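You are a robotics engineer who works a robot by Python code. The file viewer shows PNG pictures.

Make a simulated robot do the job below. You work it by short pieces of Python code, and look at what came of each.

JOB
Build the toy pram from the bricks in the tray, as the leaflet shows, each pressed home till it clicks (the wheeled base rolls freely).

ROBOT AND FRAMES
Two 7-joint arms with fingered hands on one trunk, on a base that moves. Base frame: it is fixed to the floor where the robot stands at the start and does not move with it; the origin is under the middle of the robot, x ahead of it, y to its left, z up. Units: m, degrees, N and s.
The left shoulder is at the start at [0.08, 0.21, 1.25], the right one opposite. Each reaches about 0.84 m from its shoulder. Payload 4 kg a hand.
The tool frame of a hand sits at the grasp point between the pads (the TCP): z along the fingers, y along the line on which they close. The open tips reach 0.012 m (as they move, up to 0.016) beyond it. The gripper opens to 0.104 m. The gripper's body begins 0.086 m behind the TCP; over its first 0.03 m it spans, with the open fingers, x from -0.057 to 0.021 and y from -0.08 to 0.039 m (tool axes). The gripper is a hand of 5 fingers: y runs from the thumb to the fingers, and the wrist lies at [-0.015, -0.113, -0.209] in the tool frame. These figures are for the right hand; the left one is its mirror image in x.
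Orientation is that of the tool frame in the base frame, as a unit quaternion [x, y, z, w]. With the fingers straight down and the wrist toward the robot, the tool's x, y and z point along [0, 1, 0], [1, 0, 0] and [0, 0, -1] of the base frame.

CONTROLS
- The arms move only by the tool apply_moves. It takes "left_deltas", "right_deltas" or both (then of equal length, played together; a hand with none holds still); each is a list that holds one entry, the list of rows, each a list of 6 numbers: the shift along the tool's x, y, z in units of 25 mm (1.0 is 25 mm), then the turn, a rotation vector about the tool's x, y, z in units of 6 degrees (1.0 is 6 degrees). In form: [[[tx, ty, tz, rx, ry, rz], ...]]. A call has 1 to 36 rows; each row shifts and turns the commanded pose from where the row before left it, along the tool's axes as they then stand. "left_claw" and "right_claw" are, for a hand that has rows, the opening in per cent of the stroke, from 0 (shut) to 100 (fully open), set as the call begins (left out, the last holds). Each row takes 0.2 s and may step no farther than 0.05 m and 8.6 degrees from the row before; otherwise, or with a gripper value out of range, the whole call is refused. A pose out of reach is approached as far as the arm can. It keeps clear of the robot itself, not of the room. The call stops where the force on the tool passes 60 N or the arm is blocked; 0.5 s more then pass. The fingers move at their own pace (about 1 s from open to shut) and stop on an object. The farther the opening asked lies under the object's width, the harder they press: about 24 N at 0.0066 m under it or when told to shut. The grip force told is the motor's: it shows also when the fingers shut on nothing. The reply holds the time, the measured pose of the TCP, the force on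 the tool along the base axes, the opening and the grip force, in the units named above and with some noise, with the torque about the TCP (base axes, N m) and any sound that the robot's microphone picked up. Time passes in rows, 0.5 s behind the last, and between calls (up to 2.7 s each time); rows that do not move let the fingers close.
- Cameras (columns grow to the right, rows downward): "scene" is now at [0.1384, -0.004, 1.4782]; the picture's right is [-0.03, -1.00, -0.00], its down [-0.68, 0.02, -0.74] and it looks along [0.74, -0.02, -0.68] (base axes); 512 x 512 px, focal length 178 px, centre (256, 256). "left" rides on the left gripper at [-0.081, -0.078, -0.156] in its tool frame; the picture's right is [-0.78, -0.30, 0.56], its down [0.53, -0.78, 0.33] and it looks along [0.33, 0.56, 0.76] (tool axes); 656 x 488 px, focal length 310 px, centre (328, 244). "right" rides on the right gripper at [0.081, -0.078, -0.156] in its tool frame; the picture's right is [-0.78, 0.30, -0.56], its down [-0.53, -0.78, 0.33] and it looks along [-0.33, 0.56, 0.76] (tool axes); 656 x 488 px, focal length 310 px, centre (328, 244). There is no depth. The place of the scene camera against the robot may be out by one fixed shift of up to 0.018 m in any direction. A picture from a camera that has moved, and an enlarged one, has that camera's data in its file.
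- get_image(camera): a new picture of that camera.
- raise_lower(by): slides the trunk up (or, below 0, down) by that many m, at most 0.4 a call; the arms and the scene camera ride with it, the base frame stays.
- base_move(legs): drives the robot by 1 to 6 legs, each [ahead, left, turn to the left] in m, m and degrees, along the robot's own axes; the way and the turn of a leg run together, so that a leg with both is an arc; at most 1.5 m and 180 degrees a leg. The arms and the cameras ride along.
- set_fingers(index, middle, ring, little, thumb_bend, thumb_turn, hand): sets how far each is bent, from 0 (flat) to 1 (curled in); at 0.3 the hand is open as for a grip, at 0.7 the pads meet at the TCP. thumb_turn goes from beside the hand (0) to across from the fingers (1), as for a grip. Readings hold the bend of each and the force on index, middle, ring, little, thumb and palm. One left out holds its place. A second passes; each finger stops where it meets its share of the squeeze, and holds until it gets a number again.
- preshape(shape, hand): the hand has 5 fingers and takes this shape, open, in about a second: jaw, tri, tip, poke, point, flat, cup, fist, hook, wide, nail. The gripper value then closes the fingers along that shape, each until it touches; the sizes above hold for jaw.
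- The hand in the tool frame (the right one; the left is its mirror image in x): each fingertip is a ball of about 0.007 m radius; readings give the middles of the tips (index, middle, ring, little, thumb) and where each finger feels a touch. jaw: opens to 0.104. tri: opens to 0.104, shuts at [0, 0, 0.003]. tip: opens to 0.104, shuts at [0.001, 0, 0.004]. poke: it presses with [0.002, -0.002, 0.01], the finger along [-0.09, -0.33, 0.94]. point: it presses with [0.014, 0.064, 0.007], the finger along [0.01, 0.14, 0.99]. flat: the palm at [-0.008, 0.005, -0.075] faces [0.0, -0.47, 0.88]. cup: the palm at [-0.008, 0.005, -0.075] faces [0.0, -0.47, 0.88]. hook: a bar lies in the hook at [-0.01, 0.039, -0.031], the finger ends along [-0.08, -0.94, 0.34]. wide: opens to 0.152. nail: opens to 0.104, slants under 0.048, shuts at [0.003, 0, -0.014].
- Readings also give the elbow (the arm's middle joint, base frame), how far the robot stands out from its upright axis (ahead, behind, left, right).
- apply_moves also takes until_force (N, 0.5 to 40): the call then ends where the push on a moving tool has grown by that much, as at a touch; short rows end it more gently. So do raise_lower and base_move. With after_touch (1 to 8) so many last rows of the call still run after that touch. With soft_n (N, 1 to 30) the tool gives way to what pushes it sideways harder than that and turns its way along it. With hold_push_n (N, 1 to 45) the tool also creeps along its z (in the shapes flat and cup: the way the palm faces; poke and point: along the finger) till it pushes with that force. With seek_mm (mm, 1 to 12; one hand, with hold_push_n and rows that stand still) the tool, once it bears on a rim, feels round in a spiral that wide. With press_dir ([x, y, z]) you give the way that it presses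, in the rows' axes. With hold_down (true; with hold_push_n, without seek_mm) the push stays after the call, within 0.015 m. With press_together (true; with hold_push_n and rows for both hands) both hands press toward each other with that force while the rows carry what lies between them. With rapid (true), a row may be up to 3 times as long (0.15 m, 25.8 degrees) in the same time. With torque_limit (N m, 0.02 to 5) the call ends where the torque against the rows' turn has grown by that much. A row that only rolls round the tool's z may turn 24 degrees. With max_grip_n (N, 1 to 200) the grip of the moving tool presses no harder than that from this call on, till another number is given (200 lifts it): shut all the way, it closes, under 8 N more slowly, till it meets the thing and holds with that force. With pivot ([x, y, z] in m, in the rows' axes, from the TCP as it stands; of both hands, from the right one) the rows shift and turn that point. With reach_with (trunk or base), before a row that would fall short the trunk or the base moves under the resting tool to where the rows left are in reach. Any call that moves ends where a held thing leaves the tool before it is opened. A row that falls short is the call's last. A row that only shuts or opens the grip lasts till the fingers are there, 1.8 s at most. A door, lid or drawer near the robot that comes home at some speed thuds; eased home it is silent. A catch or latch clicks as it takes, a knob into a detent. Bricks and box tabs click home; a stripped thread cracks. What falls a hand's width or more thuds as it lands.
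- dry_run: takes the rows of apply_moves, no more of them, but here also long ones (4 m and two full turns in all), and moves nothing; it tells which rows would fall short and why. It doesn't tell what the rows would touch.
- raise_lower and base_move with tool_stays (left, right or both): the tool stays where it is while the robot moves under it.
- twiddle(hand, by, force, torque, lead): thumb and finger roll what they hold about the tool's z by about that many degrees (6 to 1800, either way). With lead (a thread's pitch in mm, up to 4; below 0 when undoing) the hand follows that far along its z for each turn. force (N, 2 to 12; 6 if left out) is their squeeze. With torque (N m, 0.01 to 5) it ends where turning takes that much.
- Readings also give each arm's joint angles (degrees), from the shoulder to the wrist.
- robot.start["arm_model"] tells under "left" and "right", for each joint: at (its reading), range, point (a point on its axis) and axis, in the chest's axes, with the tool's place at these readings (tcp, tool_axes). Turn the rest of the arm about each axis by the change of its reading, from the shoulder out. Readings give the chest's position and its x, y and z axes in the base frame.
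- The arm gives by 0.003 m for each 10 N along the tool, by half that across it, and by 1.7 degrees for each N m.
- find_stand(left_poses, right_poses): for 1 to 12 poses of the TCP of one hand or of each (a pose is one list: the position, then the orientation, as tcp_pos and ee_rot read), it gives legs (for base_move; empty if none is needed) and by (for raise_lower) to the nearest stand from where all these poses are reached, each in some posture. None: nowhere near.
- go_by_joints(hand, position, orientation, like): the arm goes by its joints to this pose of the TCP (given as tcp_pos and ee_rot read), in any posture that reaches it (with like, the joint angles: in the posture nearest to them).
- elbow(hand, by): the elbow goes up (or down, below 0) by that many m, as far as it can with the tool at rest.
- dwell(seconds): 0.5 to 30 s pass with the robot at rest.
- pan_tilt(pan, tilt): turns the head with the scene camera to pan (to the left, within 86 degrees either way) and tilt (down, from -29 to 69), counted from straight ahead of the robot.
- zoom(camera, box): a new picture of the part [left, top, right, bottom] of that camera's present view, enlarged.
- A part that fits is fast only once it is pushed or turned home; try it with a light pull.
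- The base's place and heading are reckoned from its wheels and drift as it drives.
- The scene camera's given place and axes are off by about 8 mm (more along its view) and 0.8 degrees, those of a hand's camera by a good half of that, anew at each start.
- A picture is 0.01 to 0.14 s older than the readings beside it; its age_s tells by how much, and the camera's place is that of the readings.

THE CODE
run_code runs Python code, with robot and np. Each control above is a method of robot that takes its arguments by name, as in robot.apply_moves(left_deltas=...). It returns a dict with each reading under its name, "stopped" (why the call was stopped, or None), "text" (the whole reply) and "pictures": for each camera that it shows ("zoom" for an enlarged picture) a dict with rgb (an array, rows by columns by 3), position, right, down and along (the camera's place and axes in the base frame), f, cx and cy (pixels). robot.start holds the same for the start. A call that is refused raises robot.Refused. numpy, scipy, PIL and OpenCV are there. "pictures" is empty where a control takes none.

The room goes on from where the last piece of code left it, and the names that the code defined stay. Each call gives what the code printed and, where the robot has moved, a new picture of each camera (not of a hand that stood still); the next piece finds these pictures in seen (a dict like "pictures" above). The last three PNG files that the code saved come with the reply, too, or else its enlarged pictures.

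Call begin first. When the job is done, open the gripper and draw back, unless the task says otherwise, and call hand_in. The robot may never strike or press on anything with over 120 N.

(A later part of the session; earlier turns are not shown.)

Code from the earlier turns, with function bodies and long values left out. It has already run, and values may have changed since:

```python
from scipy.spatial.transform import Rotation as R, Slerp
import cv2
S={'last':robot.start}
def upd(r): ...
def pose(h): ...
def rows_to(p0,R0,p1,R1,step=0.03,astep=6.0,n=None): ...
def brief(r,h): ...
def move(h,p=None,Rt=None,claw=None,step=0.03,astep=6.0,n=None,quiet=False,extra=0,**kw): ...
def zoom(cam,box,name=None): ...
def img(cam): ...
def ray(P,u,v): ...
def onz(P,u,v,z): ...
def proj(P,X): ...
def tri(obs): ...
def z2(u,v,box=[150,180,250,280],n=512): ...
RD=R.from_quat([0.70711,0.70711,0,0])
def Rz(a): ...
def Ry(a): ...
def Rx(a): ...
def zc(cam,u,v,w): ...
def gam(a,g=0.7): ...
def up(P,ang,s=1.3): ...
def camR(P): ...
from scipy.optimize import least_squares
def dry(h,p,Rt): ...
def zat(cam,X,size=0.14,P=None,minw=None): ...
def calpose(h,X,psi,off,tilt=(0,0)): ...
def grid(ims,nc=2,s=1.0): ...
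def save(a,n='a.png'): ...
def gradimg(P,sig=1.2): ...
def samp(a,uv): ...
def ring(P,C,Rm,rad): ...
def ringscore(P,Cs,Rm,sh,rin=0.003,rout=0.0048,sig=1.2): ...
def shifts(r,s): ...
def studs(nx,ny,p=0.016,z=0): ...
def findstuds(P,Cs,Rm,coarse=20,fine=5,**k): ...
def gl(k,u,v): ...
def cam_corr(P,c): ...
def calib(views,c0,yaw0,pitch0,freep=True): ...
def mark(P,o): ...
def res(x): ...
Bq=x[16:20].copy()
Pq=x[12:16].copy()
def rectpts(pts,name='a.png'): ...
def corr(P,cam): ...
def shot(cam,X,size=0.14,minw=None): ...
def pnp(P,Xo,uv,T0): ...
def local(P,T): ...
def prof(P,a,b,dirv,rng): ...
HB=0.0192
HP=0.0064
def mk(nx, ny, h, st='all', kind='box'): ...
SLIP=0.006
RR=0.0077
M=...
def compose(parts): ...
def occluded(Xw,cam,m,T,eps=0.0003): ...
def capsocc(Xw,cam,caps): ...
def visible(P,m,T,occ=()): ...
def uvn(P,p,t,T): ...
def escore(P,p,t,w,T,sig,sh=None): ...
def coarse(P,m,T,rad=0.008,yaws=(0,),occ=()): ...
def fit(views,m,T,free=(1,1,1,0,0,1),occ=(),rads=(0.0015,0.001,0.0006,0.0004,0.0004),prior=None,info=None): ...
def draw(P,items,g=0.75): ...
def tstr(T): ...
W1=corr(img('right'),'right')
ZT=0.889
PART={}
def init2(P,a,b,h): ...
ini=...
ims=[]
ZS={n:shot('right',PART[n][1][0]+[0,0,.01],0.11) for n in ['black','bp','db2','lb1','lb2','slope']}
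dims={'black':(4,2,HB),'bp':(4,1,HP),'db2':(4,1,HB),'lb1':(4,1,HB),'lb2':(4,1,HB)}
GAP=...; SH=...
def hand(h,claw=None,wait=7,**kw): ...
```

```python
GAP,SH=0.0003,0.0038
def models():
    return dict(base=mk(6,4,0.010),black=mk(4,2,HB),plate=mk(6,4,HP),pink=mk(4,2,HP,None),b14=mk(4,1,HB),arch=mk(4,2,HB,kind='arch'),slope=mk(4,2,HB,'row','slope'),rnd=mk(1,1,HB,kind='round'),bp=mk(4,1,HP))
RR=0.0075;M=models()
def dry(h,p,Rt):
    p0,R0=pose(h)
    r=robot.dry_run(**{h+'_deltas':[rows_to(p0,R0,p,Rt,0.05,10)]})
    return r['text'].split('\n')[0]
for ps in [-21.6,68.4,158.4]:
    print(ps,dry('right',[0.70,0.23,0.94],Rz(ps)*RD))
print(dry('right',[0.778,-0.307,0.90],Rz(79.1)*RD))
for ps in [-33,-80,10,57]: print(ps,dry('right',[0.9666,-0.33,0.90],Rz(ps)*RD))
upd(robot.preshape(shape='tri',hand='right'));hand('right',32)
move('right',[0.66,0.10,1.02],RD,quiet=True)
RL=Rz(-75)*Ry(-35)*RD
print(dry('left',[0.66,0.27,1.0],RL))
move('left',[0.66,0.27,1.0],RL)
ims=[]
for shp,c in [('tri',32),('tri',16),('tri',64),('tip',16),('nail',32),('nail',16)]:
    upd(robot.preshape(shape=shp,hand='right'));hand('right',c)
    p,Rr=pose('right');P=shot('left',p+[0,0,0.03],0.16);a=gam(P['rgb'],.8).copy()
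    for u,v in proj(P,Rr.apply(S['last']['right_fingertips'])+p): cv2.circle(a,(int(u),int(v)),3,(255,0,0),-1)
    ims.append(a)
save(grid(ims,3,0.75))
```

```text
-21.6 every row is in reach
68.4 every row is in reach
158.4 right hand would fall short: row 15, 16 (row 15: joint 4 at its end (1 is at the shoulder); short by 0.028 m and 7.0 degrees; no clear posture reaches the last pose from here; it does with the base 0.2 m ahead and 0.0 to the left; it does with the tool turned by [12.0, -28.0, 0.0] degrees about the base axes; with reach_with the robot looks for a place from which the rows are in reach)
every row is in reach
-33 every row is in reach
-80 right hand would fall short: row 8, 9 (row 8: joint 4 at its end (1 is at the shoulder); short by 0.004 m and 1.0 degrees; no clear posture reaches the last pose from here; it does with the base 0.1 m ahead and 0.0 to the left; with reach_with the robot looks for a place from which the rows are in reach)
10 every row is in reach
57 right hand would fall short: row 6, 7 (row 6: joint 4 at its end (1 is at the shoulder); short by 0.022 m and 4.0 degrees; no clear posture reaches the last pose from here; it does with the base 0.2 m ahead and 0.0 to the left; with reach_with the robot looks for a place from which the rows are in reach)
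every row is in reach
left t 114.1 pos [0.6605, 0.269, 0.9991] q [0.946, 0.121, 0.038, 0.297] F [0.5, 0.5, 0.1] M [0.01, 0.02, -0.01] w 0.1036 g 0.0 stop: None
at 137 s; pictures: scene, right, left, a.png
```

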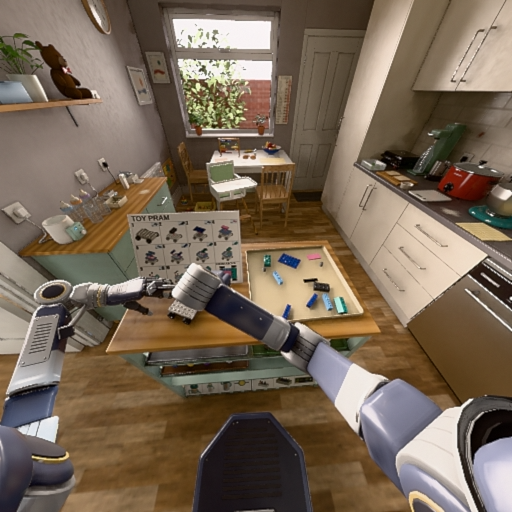

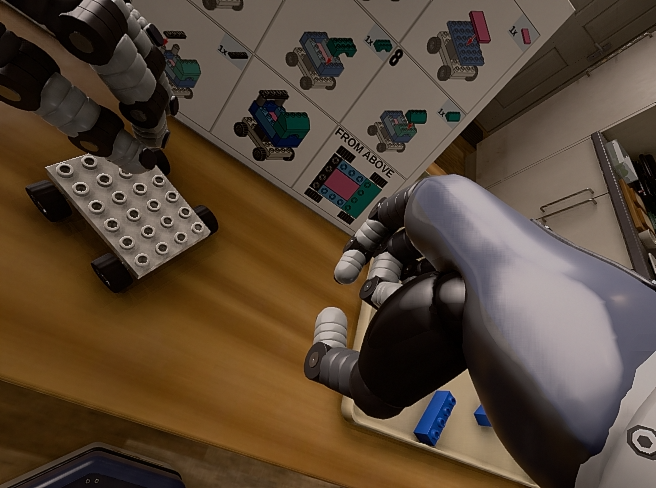

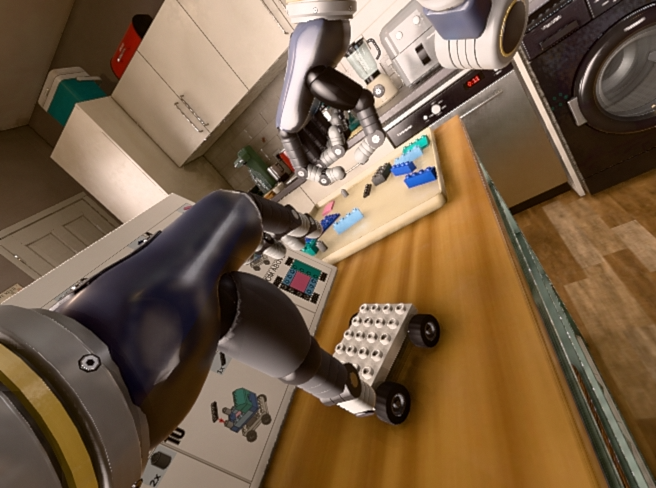

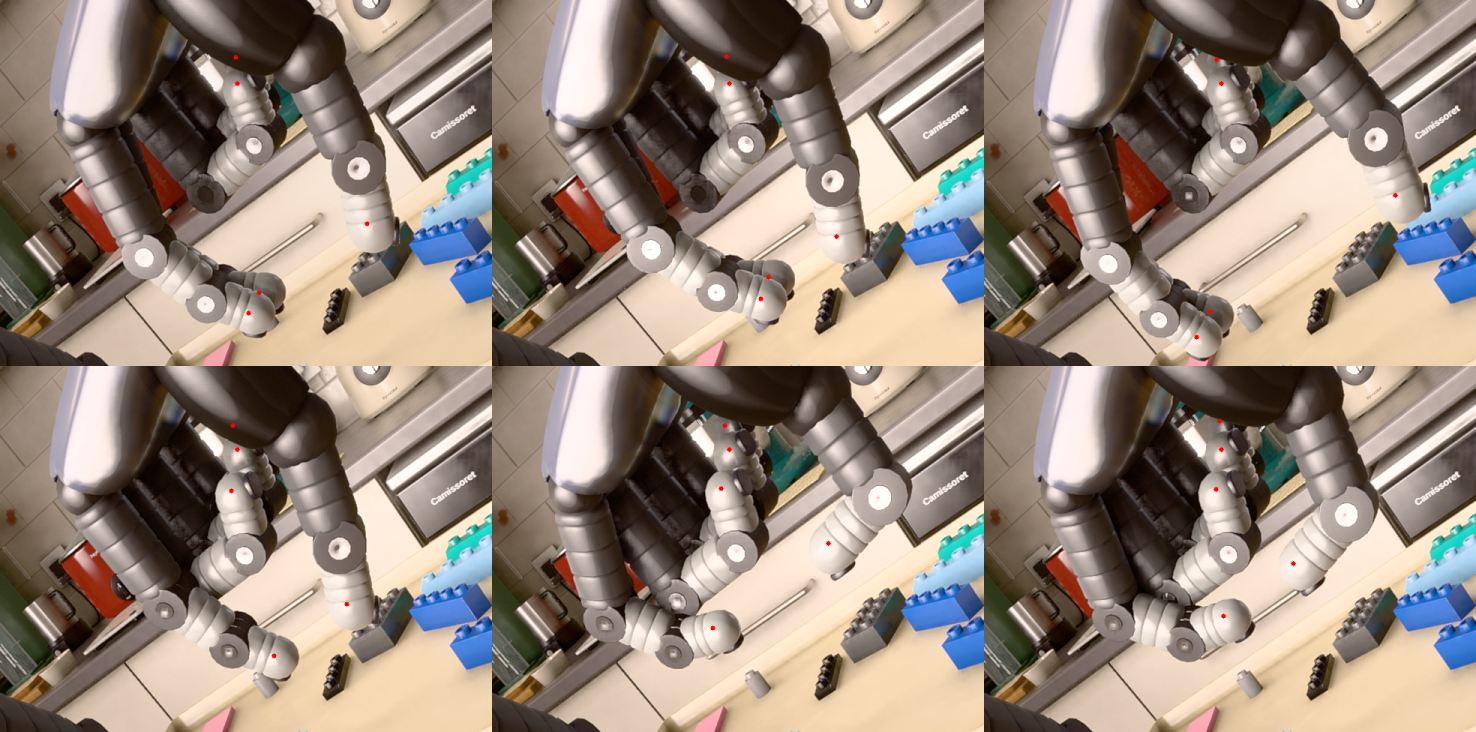

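```python
def goto(h,p,Rt=None,tol=0.0005,tries=2,**kw):
    r=move(h,p,Rt,quiet=True,extra=1,**kw)
    for i in range(tries):
        if r['stopped']:break
        p1,R1=pose(h)
        if np.linalg.norm(p1-p)<tol and (Rt is None or np.degrees((R1.inv()*Rt).magnitude())<0.3):break
        r=move(h,p,Rt,quiet=True,extra=2)
    return r
def yawof(T): return T[1].as_euler('xyz',degrees=True)[2]
def tipcaps(h):
    p,Rr=pose(h);tp=np.array(S['last'][h+'_fingertips']);caps=[]
    for i,t in enumerate(tp):
        if t[2]<-0.03: continue
        d=np.array([0,-0.35,-0.94]) if i==4 else np.array([0,0.55,-0.83])
        for s in np.arange(0,0.05,0.005): caps.append((Rr.apply(t+s*d)+p,0.0085+0.06*s))
    return caps
def look(cam,X,size=0.12):
    P=shot(cam,X,size);P['caps']=tipcaps('right')+tipcaps('left');return P
def locate(n,cam='right',rad=0.005,freez=False):
    mn,T=PART[n];m=M[mn];T=(np.r_[T[0][:2],ZT],T[1]);P=look(cam,T[0]+[0,0,.01],0.13 if mn!='rnd' else 0.06)
    T=coarse(P,m,T,rad,(-2,0,2) if mn!='rnd' else (0,));T=fit([P],m,T,(1,1,freez,0,0,mn!='rnd'))
    PART[n]=(mn,T);print(n,tstr(T),S['fit']);return P,m,T
move('left',[0.62,0.37,0.99],Rz(-45)*Ry(-35)*RD,quiet=True)
upd(robot.preshape(shape='tri',hand='right'))
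move('right',[0.72,-0.15,1.02],Rz(40)*RD,claw=76,quiet=True)
T=PART['black'][1]
goto('right',np.r_[T[0][:2],0.96],Rz(79.1)*RD)
P,m,T=locate('black',freez=True);brief(S['last'],'right')
save(draw(P,[(m,T)]))
```

```text
black (0.7809 -0.3077 0.8883) tilt 0.0 0.0 yaw -101.2 (621, 0.108)
right t 145.7 pos [0.7782, -0.308, 0.9601] q [0.095, 0.996, 0.002, -0.001] F [0.3, -0.5, -0.3] M [0.01, 0.01, -0.01] w 0.0776 g 0.0 stop: None
at 146 s; pictures: scene, right, left, a.png
```

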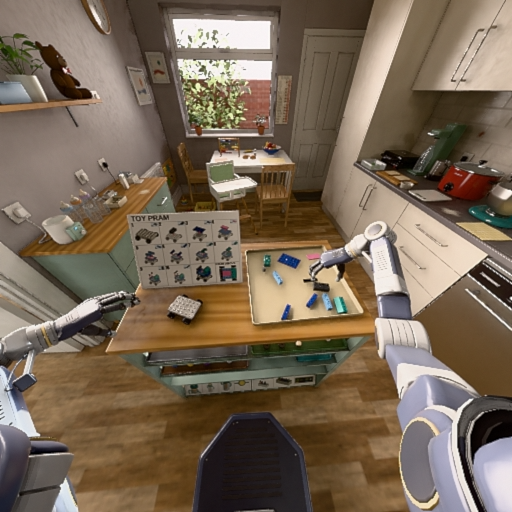

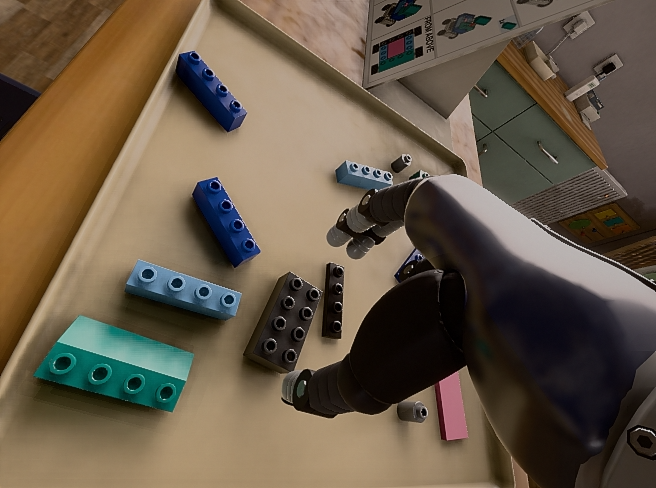

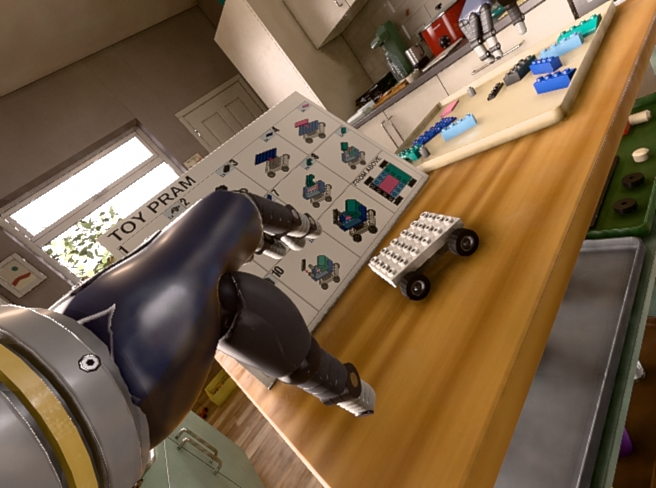

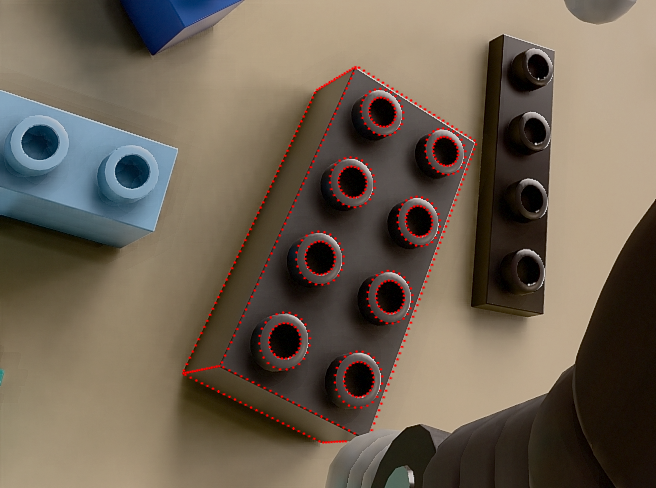

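```python
ZT=0.8885
def fstat(h='right'):
    r=S['last'];print('  fingers',r[h+'_finger forces'],'w',r[h+'_width'],'g',r[h+'_grasp_force'],'tips',(np.array(r[h+'_fingertips'])*1000).round(1)[[0,1,4]].tolist())
def toolT(h='right'):
    # precise tool pose from the camera's given pose
    P=img(h);p,Rr=pose(h);Rn=camR(P)*MOUNT[h][1].inv();return (P['position']-Rn.apply(MOUNT[h][0]),Rn)
MOUNT={'right':(np.array([0.0817,-0.0774,-0.1578]),R.from_rotvec([-38.65,38.517,143.844],degrees=True)),'left':(np.array([-0.083,-0.0786,-0.1548]),R.from_rotvec([-38.73,-38.41,-143.49],degrees=True))}
def mul(A,B): return (A[0]+A[1].apply(B[0]),A[1]*B[1])
def inv(A): return (-A[1].inv().apply(A[0]),A[1].inv())
Rg=Rz(yawof(T)+180)*RD
goto('right',np.r_[T[0][:2],0.925],Rg)
r=move('right',np.r_[T[0][:2],ZT+0.016],Rg,step=0.006,until_force=4)
r=hand('right',0,wait=8);brief(r,'right');fstat()
HT={'right':mul(inv(toolT()),T)}
r=move('right',np.r_[T[0][:2],0.96],Rg,step=0.012,extra=2);fstat()
def inhand(n,h='right',rad=0.003,extra=()):
    m=M[PART[n][0]];Tt=toolT(h);T=mul(Tt,HT[h]);P=look(h,T[0]+[0,0,m['h']/2],0.13 if m['kind']!='round' else .06)
    if rad: T=coarse(P,m,T,rad,(-2,0,2) if m['kind']!='round' else (0,))
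    T=fit([P]+list(extra),m,T,(1,1,1,1,1,m['kind']!='round'));HT[h]=mul(inv(Tt),T)
    print('held',tstr(T),S['fit'],'in tool',(HT[h][0]*1000).round(1));return P,m,T
P,m,T=inhand('black');save(draw(P,[(m,T)]))
```

```text
right t 149.9 pos [0.7806, -0.3065, 0.9042] q [0.099, 0.995, -0.001, 0.002] F [-1.1, 0.1, -0.6] M [0.01, -0.02, -0.02] w 0.0776 g 0.0 stop: None
right t 154.8 pos [0.7807, -0.3063, 0.9046] q [0.099, 0.995, -0.001, 0.002] F [0.2, 0.4, 0.6] M [0.03, 0.0, -0.02] w 0.0 g 23.7 stop: None
  fingers [0.0, 0.0, 0.1, 0.1, 0.1, 0.0] w 0.0 g 23.7 tips [[7.7, 3.1, 4.0], [-8.7, 0.8, 2.1], [0.0, -2.0, 0.5]]
right t 156.5 pos [0.7814, -0.3086, 0.9595] q [0.096, 0.995, 0.0, 0.002] F [0.3, 0.9, 0.0] M [-0.06, -0.01, -0.03] w 0.0 g 24.2 stop: None
  fingers [0.0, 0.1, 0.0, 0.1, 0.1, 0.0] w 0.0 g 24.2 tips [[9.3, 2.3, 4.3], [-10.1, -0.3, 1.8], [0.0, -1.4, 1.0]]
held (0.7847 -0.3074 0.9454) tilt 0.7 -3.0 yaw -105.8 (33, 0.095) in tool [-3.8  1.9 13.5]
at 156 s; pictures: scene, right, a.png
```

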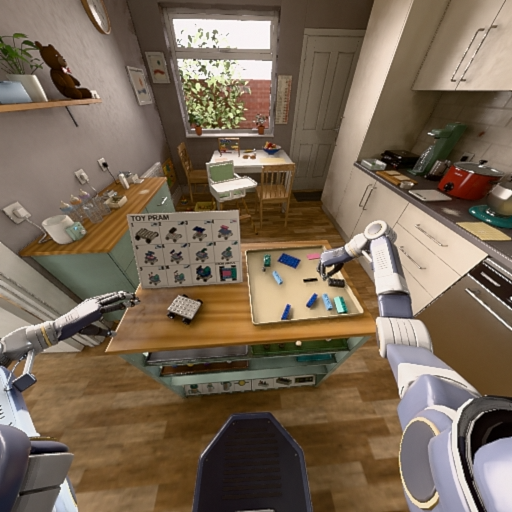

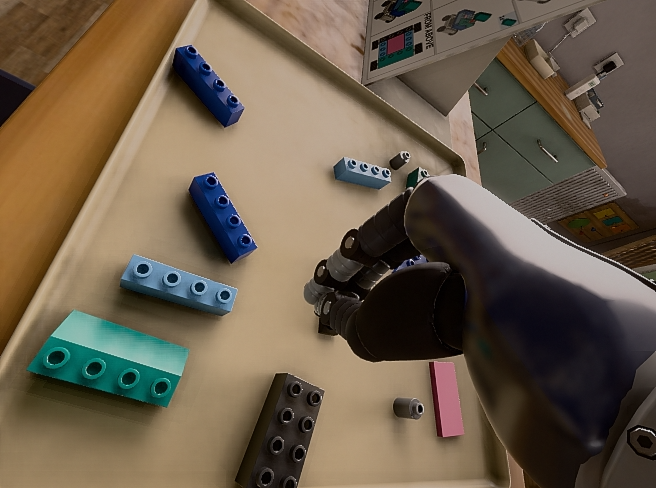

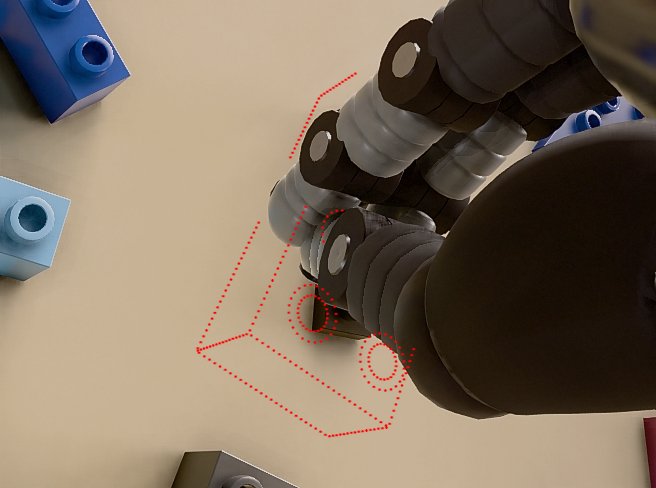

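```python
P=corr(img('right'),'right')
T=init2(P,(297,388),(267,478),HB+SH);T=(T[0]+T[1].apply([0,0.008,0]),T[1]);PART['black']=('black',T);print(tstr(T))
hand('right',30)
goto('right',np.array([0.78,-0.20,0.96]),Rz(60)*RD)
goto('right',np.array([0.78,-0.20,0.92]),Rz(60)*RD)
r=move('right',[0.78,-0.20,0.885],step=0.002,until_force=2);fstat()
r=upd(robot.dwell(seconds=0.7));brief(r,'right');fstat()
P1_=shot('left',[0.78,-0.20,0.90],0.1)
move('right',[0.78,-0.20,0.97],quiet=True)
goto('right',np.array([T[0][0],T[0][1]+0.01,0.97]),Rz(60)*RD,claw=76)
P,m,T=locate('black',rad=0.008,freez=True)
save(grid([draw(P,[(m,T)]),P1_]))
```

```text
(0.7996 -0.3776 0.8885) tilt 0.0 0.0 yaw -100.1
right t 166.5 pos [0.7802, -0.1991, 0.9011] q [0.258, 0.966, 0.0, 0.004] F [0.5, 0.5, 0.6] M [0.02, 0.05, 0.01] w 0.031 g 0.1 stop: stopped in row 11 (right hand): the force on the tool changed by as much as was asked; the commanded pose now lies on the row's line, as far along as the tool got
  fingers [0.1, 0.0, 0.0, 0.0, 0.6, 0.0] w 0.031 g 0.1 tips [[7.6, 21.5, 3.8], [-9.8, 22.1, 4.5], [1.0, -22.9, 3.7]]
right t 167.2 pos [0.78, -0.1993, 0.901] q [0.258, 0.966, 0.0, 0.004] F [0.0, 0.8, 1.1] M [-0.02, 0.04, 0.01] w 0.0318 g 0.1 stop: None
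  fingers [0.0, 0.0, 0.1, 0.0, 1.0, 0.0] w 0.0318 g 0.1 tips [[7.6, 21.5, 3.8], [-9.8, 22.1, 4.5], [1.0, -22.9, 3.7]]
black (0.8005 -0.3779 0.8889) tilt 0.0 0.0 yaw -100.3 (571, 0.108)
at 172 s; pictures: scene, right, a.png
```

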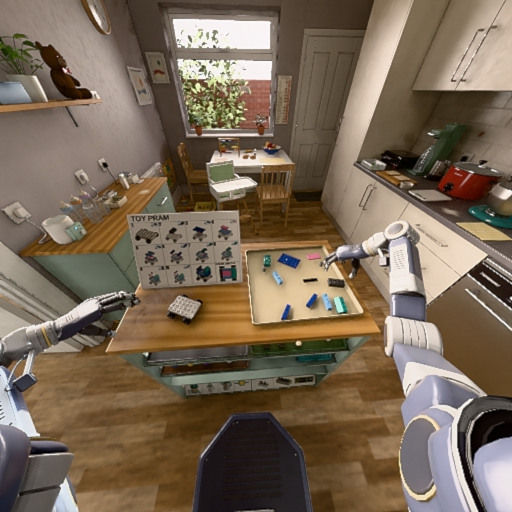

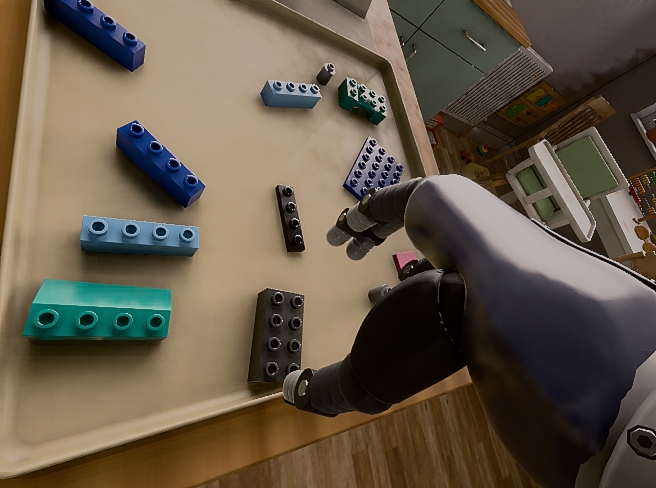

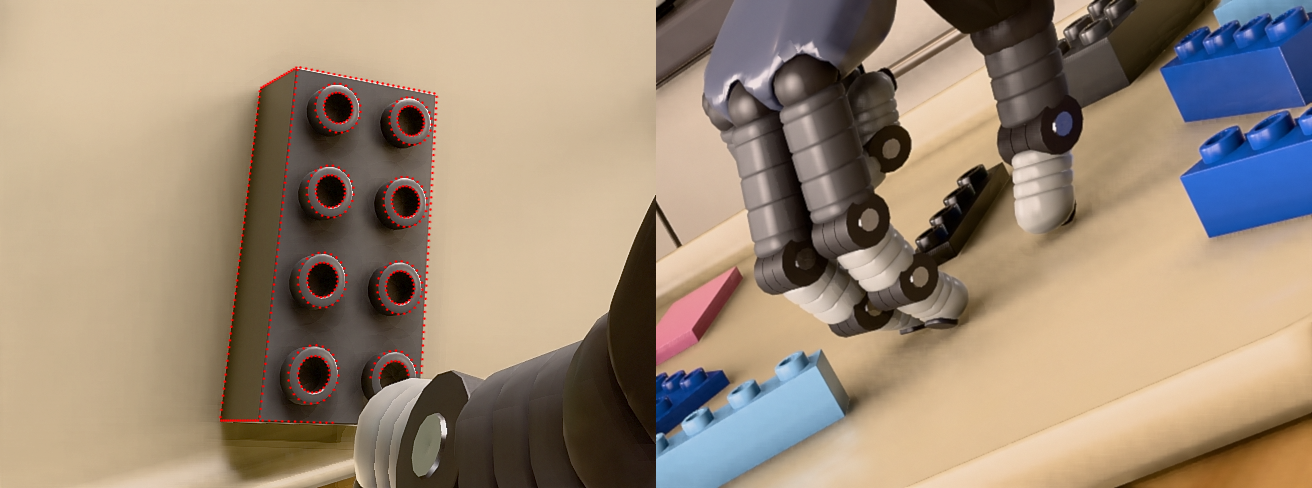

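```python
ZT=0.889
Rg=Rz(yawof(T)+90)*RD
goto('right',np.r_[T[0][:2],0.95],Rg,claw=44)
P,m,T=locate('black',rad=0.004);Rg=Rz(yawof(T)+90)*RD
goto('right',np.r_[T[0][:2],0.925],Rg)
r=move('right',np.r_[T[0][:2],ZT+0.0155],Rg,step=0.006,until_force=3)
ims=[look('right',T[0]+[0,0,.01],0.13)]
r=hand('right',20,wait=8,max_grip_n=6);brief(r,'right');fstat()
ims.append(look('right',T[0]+[0,0,.01],0.13))
save(grid([gam(i['rgb']) for i in ims]))
```

```text
black (0.7967 -0.3774 0.8890) tilt 0.0 0.0 yaw -100.2 (527, 0.112)
right t 179.2 pos [0.7971, -0.3769, 0.906] q [0.768, 0.64, 0.0, 0.001] F [-0.5, 0.9, 0.0] M [-0.01, 0.0, -0.03] w 0.0438 g 0.1 stop: None
right t 181.3 pos [0.797, -0.3768, 0.9061] q [0.768, 0.64, 0.0, 0.001] F [0.2, 0.4, 0.2] M [-0.01, -0.04, 0.02] w 0.0285 g 6.2 stop: None
  fingers [2.8, 2.4, 0.1, 0.0, 5.4, 0.0] w 0.0285 g 6.2 tips [[8.9, 20.9, 3.1], [-9.3, 22.0, 4.3], [-0.3, -20.7, 2.8]]
at 181 s; pictures: scene, right, a.png
```

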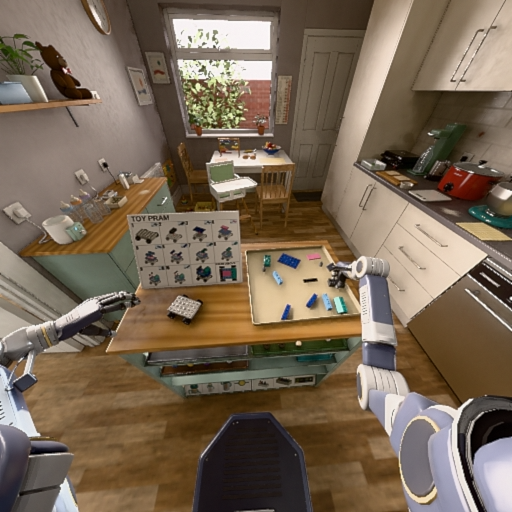

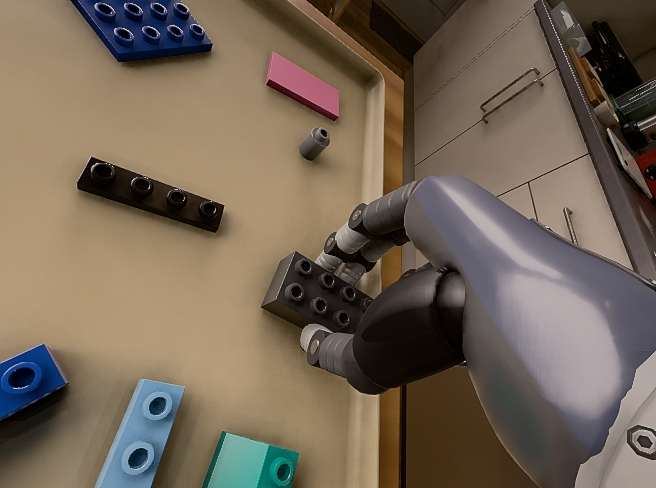

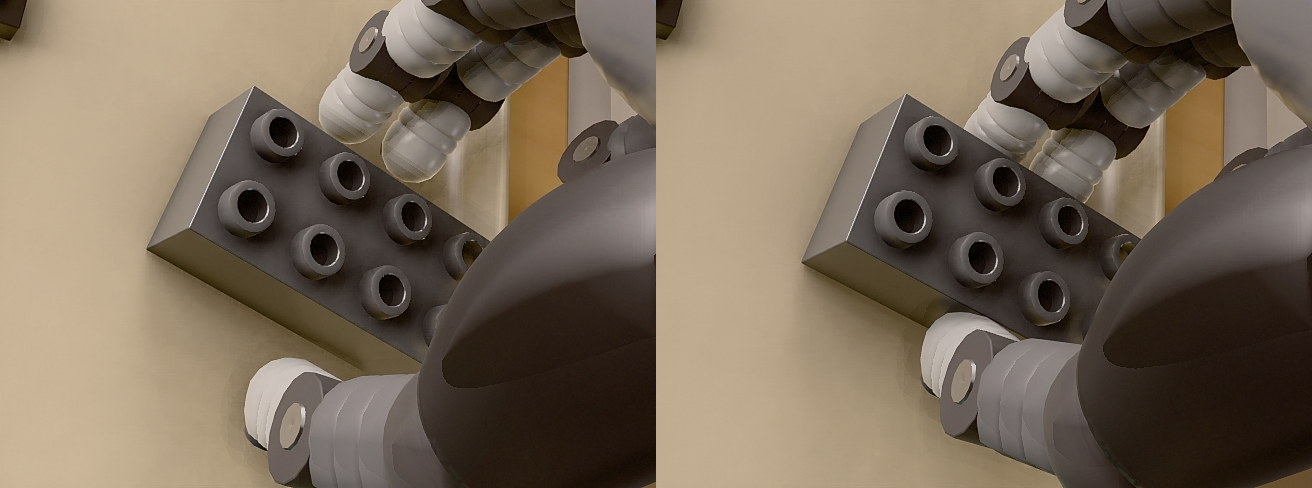

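```python
hand('right',40)
goto('right',np.r_[T[0][:2],ZT+0.015],Rg)
r=hand('right',20,wait=8,max_grip_n=6);brief(r,'right');fstat()
r=hand('right',20,wait=5,max_grip_n=12);fstat()
P,m,T=locate('black',rad=0.003,freez=True)
HT['right']=mul(inv(toolT()),T)
r=move('right',np.r_[T[0][:2],0.97],Rg,step=0.012,extra=2);fstat()
P,m,T=inhand('black');save(draw(P,[(m,T)]))
```

```text
right t 188.0 pos [0.7985, -0.3779, 0.9039] q [0.769, 0.639, -0.001, 0.0] F [-1.2, 0.2, 0.9] M [0.0, 0.0, -0.02] w 0.0294 g 6.0 stop: None
  fingers [2.6, 2.7, 0.0, 0.1, 5.1, 0.0] w 0.0294 g 6.0 tips [[8.9, 20.7, 4.0], [-7.7, 21.5, 4.2], [0.0, -22.4, 2.3]]
  fingers [5.2, 5.8, 0.1, 0.0, 10.9, 0.0] w 0.0274 g 12.0 tips [[7.7, 20.2, 3.8], [-9.2, 20.5, 3.4], [-0.6, -20.4, 3.4]]
black (0.7979 -0.3784 0.8883) tilt 0.0 0.0 yaw -100.3 (464, 0.111)
right t 190.8 pos [0.7949, -0.3772, 0.9713] q [0.767, 0.642, 0.001, 0.004] F [-0.2, 1.2, 0.1] M [0.02, 0.01, 0.01] w 0.0274 g 12.0 stop: None
  fingers [5.0, 5.6, 0.0, 0.1, 10.8, 0.0] w 0.0274 g 12.0 tips [[7.7, 20.2, 3.8], [-9.2, 20.5, 3.4], [-0.6, -20.4, 3.4]]
held (0.7955 -0.3775 0.9541) tilt -0.2 0.5 yaw -99.9 (452, 0.103) in tool [-0.3 -0.3 14.8]
at 191 s; pictures: scene, right, a.png
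```

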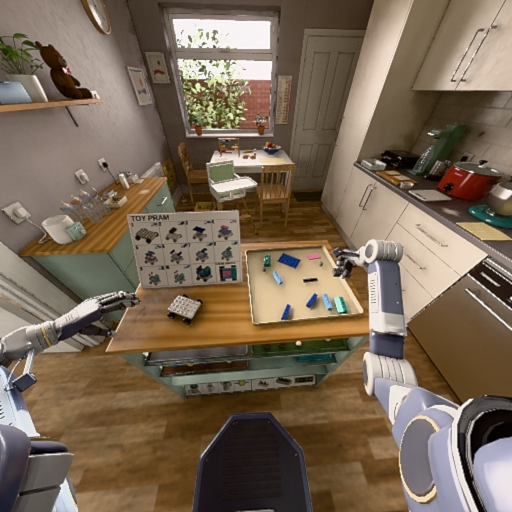

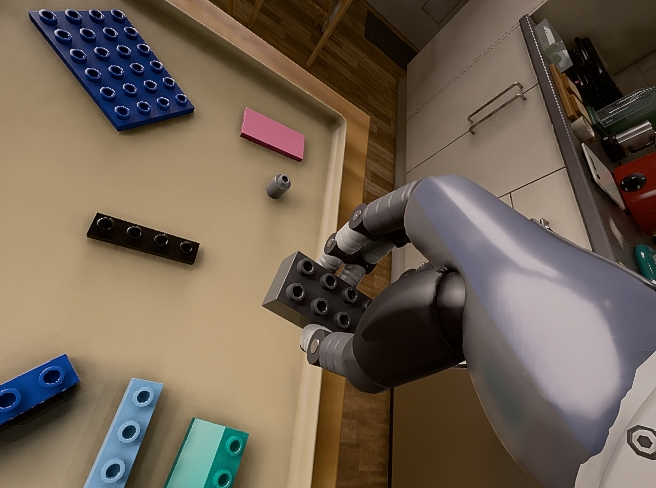

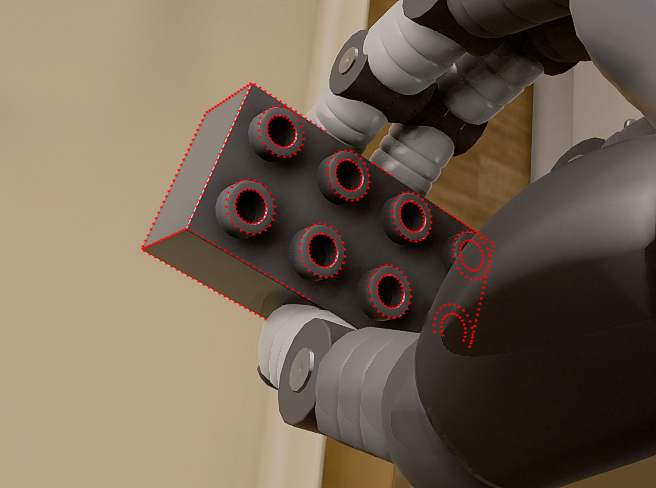

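```python
from matplotlib.path import Path
```

```text
Traceback (most recent call last):
  File "code24", line 2, in <module>
    from matplotlib.path import Path
ModuleNotFoundError: No module named 'matplotlib'
at 191 s; pictures: none, as the robot has not moved
```

```python
POLY=np.array([(352,335),(360,305),(380,280),(412,262),(403,215),(415,180),(440,172),(656,270),(656,488),(500,488),(460,365),(385,395),(352,385)],float)
def look(cam,X,size=0.12):
    P=shot(cam,X,size);P['caps']=tipcaps('right')+tipcaps('left')
    if cam!='scene':
        q=POLY.copy()
        if cam=='left':q[:,0]=656-q[:,0]
        q=(q-[328,244])/309.9*P['f']+[P['cx'],P['cy']]
        mk_=np.zeros(P['rgb'].shape[:2],np.uint8);cv2.fillPoly(mk_,[q.astype(np.int32)],1);P['mask']=mk_
    return P
_vis=visible
def visible(P,m,T,occ=()):
    p,t,w=_vis(P,m,T,occ)
    if 'mask' in P and len(p):
        uv=proj(P,T[1].apply(p)+T[0]).astype(int);ok=P['mask'][uv[:,1],uv[:,0]]==0
        return p[ok],t[ok],w[ok]
    return p,t,w
ASM=[(M['base'],(0,0,0),0)]
WHEELS=[(np.array([sx*0.033-0.011,min(sy*0.034,sy*0.046),-0.019]),np.array([sx*0.033+0.011,max(sy*0.034,sy*0.046),0.007])) for sx in(1,-1) for sy in(1,-1)]
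def asm():
    a=compose(ASM);a['boxes']+=WHEELS;return a
TB=(np.r_[Bq[:2],Bq[2]-SH-0.010],Rz(np.degrees(Bq[3])+180));print(tstr(TB))
def tgt(loc,yaw,dz=0): return mul(TB,(np.array(loc,float)+[0,0,dz],Rz(yaw)))
def carry(Tp,h='right',**kw):
    Tt=mul(Tp,inv(HT[h]));return goto(h,Tt[0],Tt[1],**kw)
LOC,YAW=(0,0,0.010),-90
move('right',[0.74,-0.1,1.02],Rz(30)*RD,quiet=True)
carry(tgt(LOC,YAW,0.07));carry(tgt(LOC,YAW,0.02));brief(S['last'],'right')
def measure(n,h='right',cams=('right','left'),rad=0.004,name='a.png',full=True,show=True,size=0.15):
    global TB
    m=M[PART[n][0]];A=asm();Tt=toolT(h);T=mul(Tt,HT[h]);views=[];Trel=None
    for c in cams:
        P=look(c,0.5*(TB[0]+[0,0,LOC[2]*0.7])+0.5*T[0],size)
        Tb=TB if Trel is None else S.get('TB'+c,TB)
        Th=T if Trel is None else mul(Tb,Trel)
        if rad: Tb=coarse(P,A,Tb,rad,(-1,0,1),occ=[(m,Th)])
        Tb=fit([P],A,Tb,(1,1,1,0,0,1),occ=[(m,Th)]);Tb=fit([P],A,Tb,(1,1,1,1,1,1),occ=[(m,Th)],rads=(0.0005,0.0004),prior=[.01]*3+[.02,.02,1]);f1=S['fit']
        if Trel is None:
            TB=Tb;T=fit([P],m,T,(1,1,1,1,1,m['kind']!='round'),occ=[(A,Tb)],prior=[.01]*3+[.1]*3);Trel=mul(inv(Tb),T)
            print(c,'base',tstr(Tb),f1,'| alone: off',((Trel[0]-LOC)*1000).round(2),(Trel[1]*Rz(-YAW)).as_rotvec(degrees=True).round(1),S['fit'])
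        else: S['TB'+c]=Tb;print(c,'base',tstr(Tb),f1)
        Q=local(P,Tb);Q['caps']=[(Tb[1].inv().apply(C-Tb[0]),r) for C,r in P['caps']];views.append(Q)
    I=(np.zeros(3),R.identity())
    if len(cams)>1: Trel=fit(views,m,Trel,(1,1,1,1,1,m['kind']!='round'),occ=[(A,I)],prior=[.01]*3+[.1]*3)
    HT[h]=mul(inv(Tt),mul(TB,Trel));S['Tt']=Tt
    off=(Trel[0]-LOC)*1000;rot=(Trel[1]*Rz(-YAW)).as_rotvec(degrees=True)
    print('OFF mm',off.round(2),'deg',rot.round(1),S['fit'],'in tool',(HT[h][0]*1000).round(1))
    if show: save(grid([draw(Q,[(m,Trel),(A,I)]) for Q in views],len(views)),name)
    S['views']=views
    return Trel
Trel=measure('black')
```

```text
(0.6993 0.2302 0.9065) tilt 0.0 0.0 yaw 68.4
right t 200.5 pos [0.699, 0.2305, 0.9515] q [0.191, 0.982, -0.002, 0.007] F [0.1, 0.3, -1.2] M [-0.03, 0.01, -0.03] w 0.0257 g 11.6 stop: None
right base (0.7000 0.2304 0.9071) tilt 0.2 0.3 yaw 68.3 (635, 0.06) | alone: off [ 0.76  1.3  19.02] [-1.9  0.7  0.4] (403, 0.114)
left base (0.6990 0.2300 0.9043) tilt 0.3 -0.1 yaw 68.6 (859, 0.103)
OFF mm [ 1.15  1.28 19.08] deg [-1.8  0.1  0.4] (813, 0.154) in tool [-0.7  0.2 14.3]
at 201 s; pictures: scene, right, a.png
```

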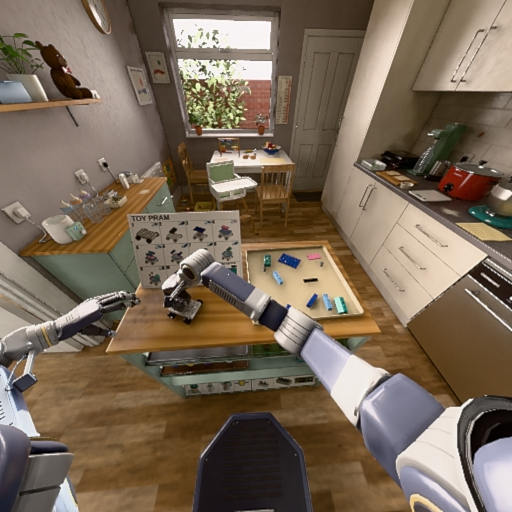

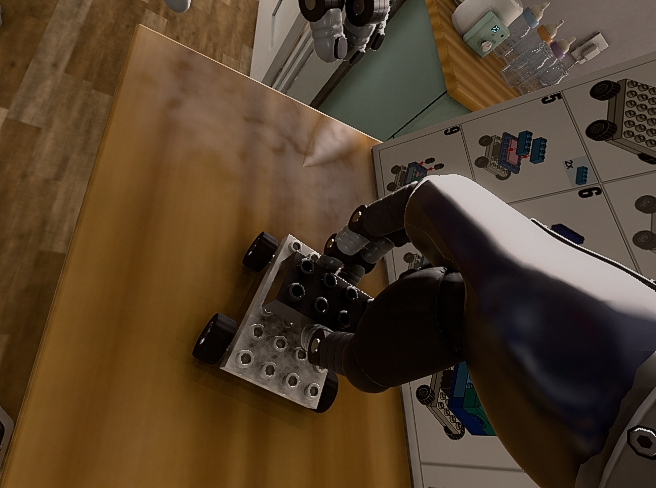

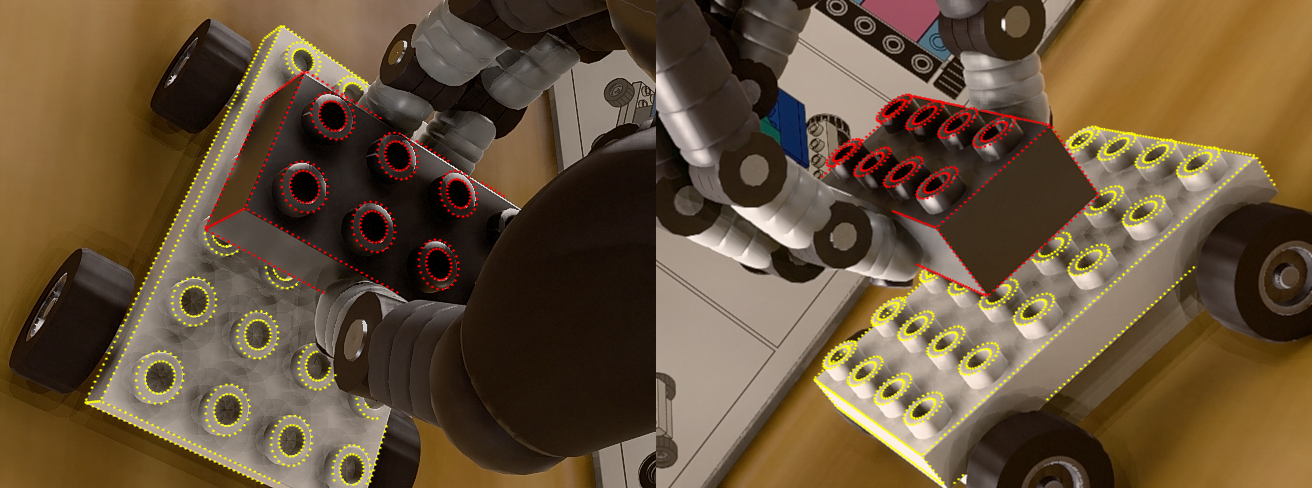

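```python
def correct(Trel,dz,h='right',gain=1.0,extra=2,rot=True,step=0.005,**kw):
    Tt=S['Tt'];Rg=Rz(YAW) if rot else Trel[1]
    Tn=mul(mul(TB,(np.array(LOC,float)+[0,0,dz],Rg)),inv(HT[h]))
    rows=rows_to(Tt[0],Tt[1],Tn[0],Tn[1],step,2)+[[0]*6]*extra
    r=upd(robot.apply_moves(**{h+'_deltas':[rows]},**kw))
    if r['stopped']:brief(r,h)
    return r
fstat()
correct(Trel,0.006);Trel=measure('black',rad=0.002,show=False)
correct(Trel,0.006);Trel=measure('black',rad=0.002);fstat()
```

```text
fingers [4.8, 6.4, 0.0, 0.0, 11.3, 0.0] w 0.0257 g 11.6 tips [[8.4, 20.8, 5.0], [-9.5, 21.3, 4.3], [-0.2, -21.4, 3.0]]
right base (0.7000 0.2283 0.9059) tilt 0.2 0.4 yaw 68.4 (551, 0.081) | alone: off [-0.3  -0.11  6.8 ] [-0.3  0.5  0.4] (422, 0.093)
left base (0.6991 0.2300 0.9043) tilt 0.2 -0.1 yaw 68.6 (675, 0.089)
OFF mm [-0.22 -0.08  6.88] deg [-0.2  0.4  0.4] (821, 0.152) in tool [-0.6 -0.1 14.3]
right base (0.6987 0.2295 0.9071) tilt 0.1 0.2 yaw 68.3 (575, 0.081) | alone: off [0.   0.07 5.32] [-0.1  0.2  0. ] (425, 0.084)
left base (0.6991 0.2300 0.9044) tilt 0.1 -0.1 yaw 68.6 (690, 0.102)
OFF mm [0.   0.18 5.62] deg [ 0.1  0.  -0. ] (813, 0.149) in tool [-0.6 -0.1 14.3]
  fingers [4.8, 6.4, 0.0, 0.1, 11.2, 0.1] w 0.0257 g 11.9 tips [[8.4, 20.8, 5.0], [-9.5, 21.3, 4.3], [-0.2, -21.4, 3.0]]
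at 202 s; pictures: scene, right, a.png
```

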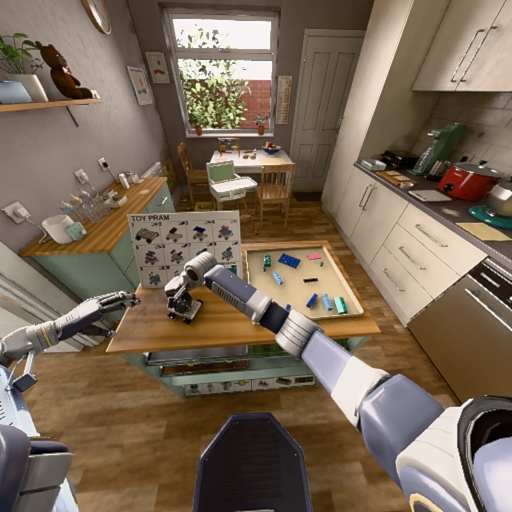

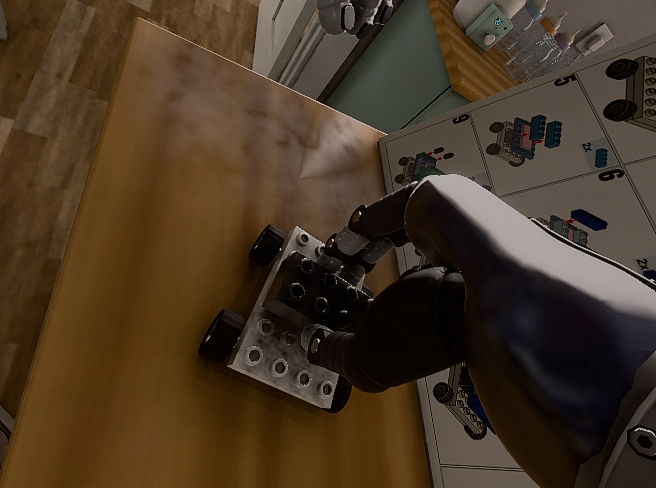

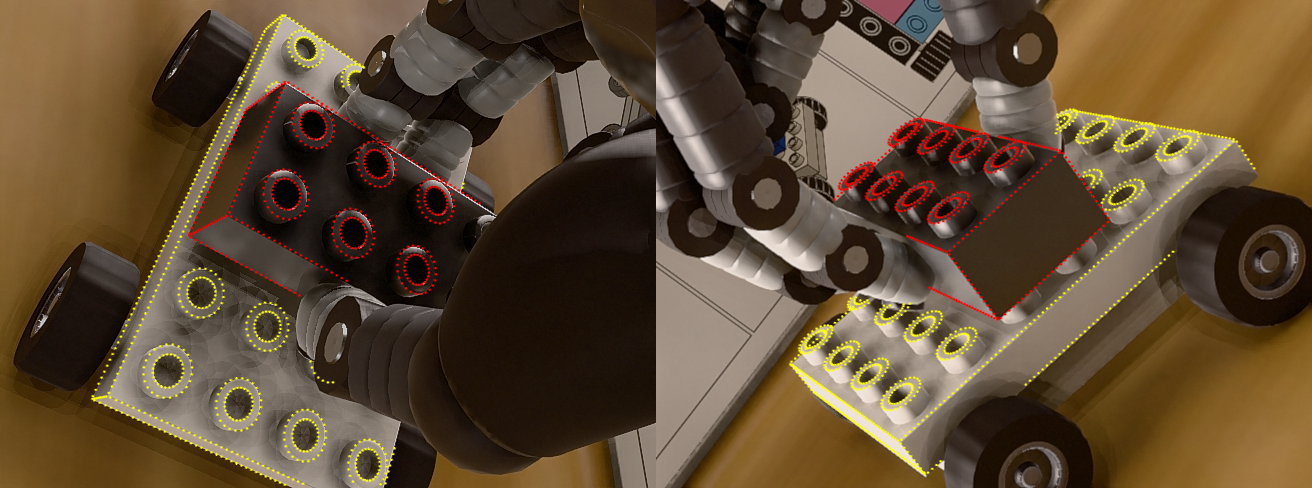

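```python
def shift(h,v,step=0.001,extra=0,**kw):
    p,Rr=pose(h);v=np.array(v,float);n=max(1,int(np.ceil(np.linalg.norm(v)/step)))
    rows=[list(map(float,Rr.inv().apply(v)/n/0.025))+[0,0,0]]*n+[[0]*6]*extra
    r=upd(robot.apply_moves(**{h+'_deltas':[rows]},**kw));return r
def brief(r,h):
    print(h,'t',r['clock'],'pos',r[h+'_tcp_pos'],'F',r[h+'_ft_force'],'w',r[h+'_width'],'g',r[h+'_grasp_force'],'stop:',(r['stopped'] or '')[:110])
    for l in r['text'].split('\n'):
        if any(w in l.lower() for w in ['sound','heard','click','thud','short','slid','slip','micro']): print('   !',l)
r=shift('right',[0,0,-0.008],0.0005,until_force=4);brief(r,'right');fstat()
Trel=measure('black',rad=0.0015)
```

```text
right t 205.3 pos [0.7, 0.2303, 0.9355] F [-0.3, 0.7, 1.1] w 0.0262 g 11.9 stop: stopped in row 12 (right hand): the force on the tool changed by as much as was asked; the commanded pose now 
  fingers [4.7, 6.6, 0.0, 0.0, 11.4, 0.0] w 0.0262 g 11.9 tips [[8.4, 19.9, 4.6], [-9.5, 21.3, 4.3], [-0.2, -21.4, 3.0]]
right base (0.6997 0.2314 0.9066) tilt 0.2 0.2 yaw 68.5 (576, 0.081) | alone: off [ 0.17 -0.18  3.22] [-0.2  0.1  0.2] (405, 0.085)
left base (0.6991 0.2312 0.9046) tilt -0.1 -0.2 yaw 68.7 (696, 0.149)
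OFF mm [ 0.27 -0.06  3.39] deg [ 0.1 -0.2  0.3] (795, 0.14) in tool [-0.5 -0.1 14.1]
at 205 s; pictures: scene, a.png
```

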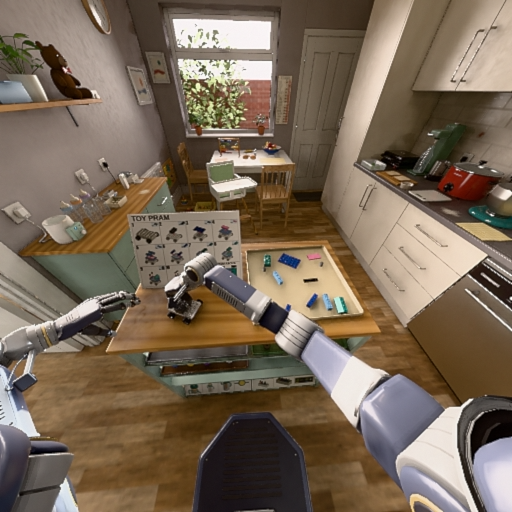

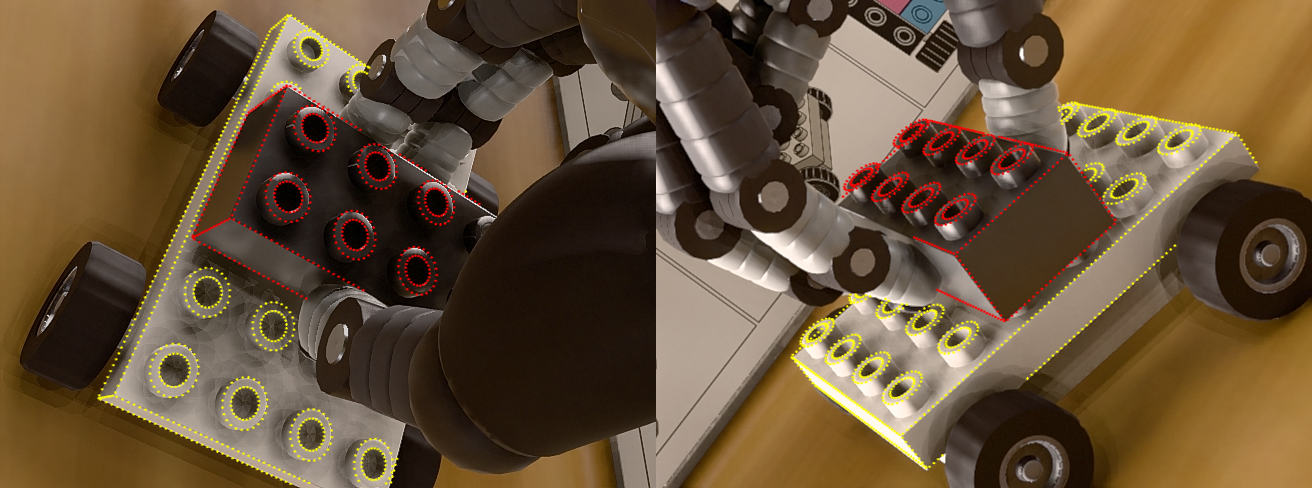

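```python
def press(h,fmax,dmax=0.012,d=0.001,v=None):
    tot=0
    while tot<dmax:
        r=shift(h,[0,0,-d],d/2,extra=1);tot+=d
        snd=[l for l in r['text'].split('\n') if any(w in l.lower() for w in ['sound','heard','click','thud','micro'])]
        print('%.1f'%(tot*1000),'z',r[h+'_tcp_pos'][2],'F',r[h+'_ft_force'],'w',r[h+'_width'],r[h+'_finger forces'][:2],r[h+'_finger forces'][4],snd,r['stopped'] or '')
        if snd or r['stopped'] or r[h+'_ft_force'][2]>fmax:break
    return r
r=press('right',16);fstat()
Trel=measure('black',rad=0.0015)
```

```text
1.0 z 0.9353 F [-0.4, 0.4, 2.2] w 0.0262 [4.8, 6.7] 11.5 [] 
2.0 z 0.9352 F [-0.8, -0.5, 5.0] w 0.0262 [5.0, 6.9] 11.9 [] 
3.0 z 0.9349 F [0.4, -0.4, 4.9] w 0.0266 [5.4, 7.0] 12.6 [] 
4.0 z 0.9348 F [-0.2, 0.1, 6.6] w 0.0266 [5.6, 7.2] 12.7 [] 
5.0 z 0.9342 F [-1.1, -0.3, 7.9] w 0.0264 [5.7, 7.3] 13.0 [] 
6.0 z 0.9341 F [0.2, 0.7, 8.4] w 0.0264 [5.7, 7.4] 13.0 [] 
7.0 z 0.9339 F [0.7, 0.5, 9.8] w 0.0264 [5.9, 7.2] 13.0 [] 
8.0 z 0.9339 F [-0.4, -0.5, 10.9] w 0.026 [5.8, 7.0] 13.0 [] 
9.0 z 0.9331 F [-0.5, 0.0, 12.9] w 0.026 [5.9, 7.0] 12.9 [] 
10.0 z 0.9328 F [0.3, -0.2, 12.7] w 0.026 [5.9, 7.2] 14.3 [] 
11.0 z 0.9335 F [0.6, 1.0, 14.1] w 0.026 [6.0, 7.0] 15.7 [] 
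12.0 z 0.9334 F [0.2, 0.4, 15.8] w 0.0266 [5.7, 7.4] 17.3 [] 
  fingers [5.7, 7.4, 0.0, 0.0, 17.3, 0.0] w 0.0266 g 12.1 tips [[8.5, 19.2, 4.2], [-9.0, 20.1, 2.7], [-0.8, -21.1, 3.3]]
right base (0.6999 0.2315 0.9074) tilt 0.1 0.2 yaw 68.4 (521, 0.08) | alone: off [ 0.3  -0.19  2.67] [-0.  -0.4  0.3] (402, 0.093)
left base (0.6990 0.2313 0.9075) tilt -0.3 -0.2 yaw 68.7 (656, 0.151)
OFF mm [ 0.28 -0.09  3.02] deg [ 0.  -0.5  0.2] (835, 0.158) in tool [-0.6 -0.6 12.2]
at 214 s; pictures: scene, a.png
```

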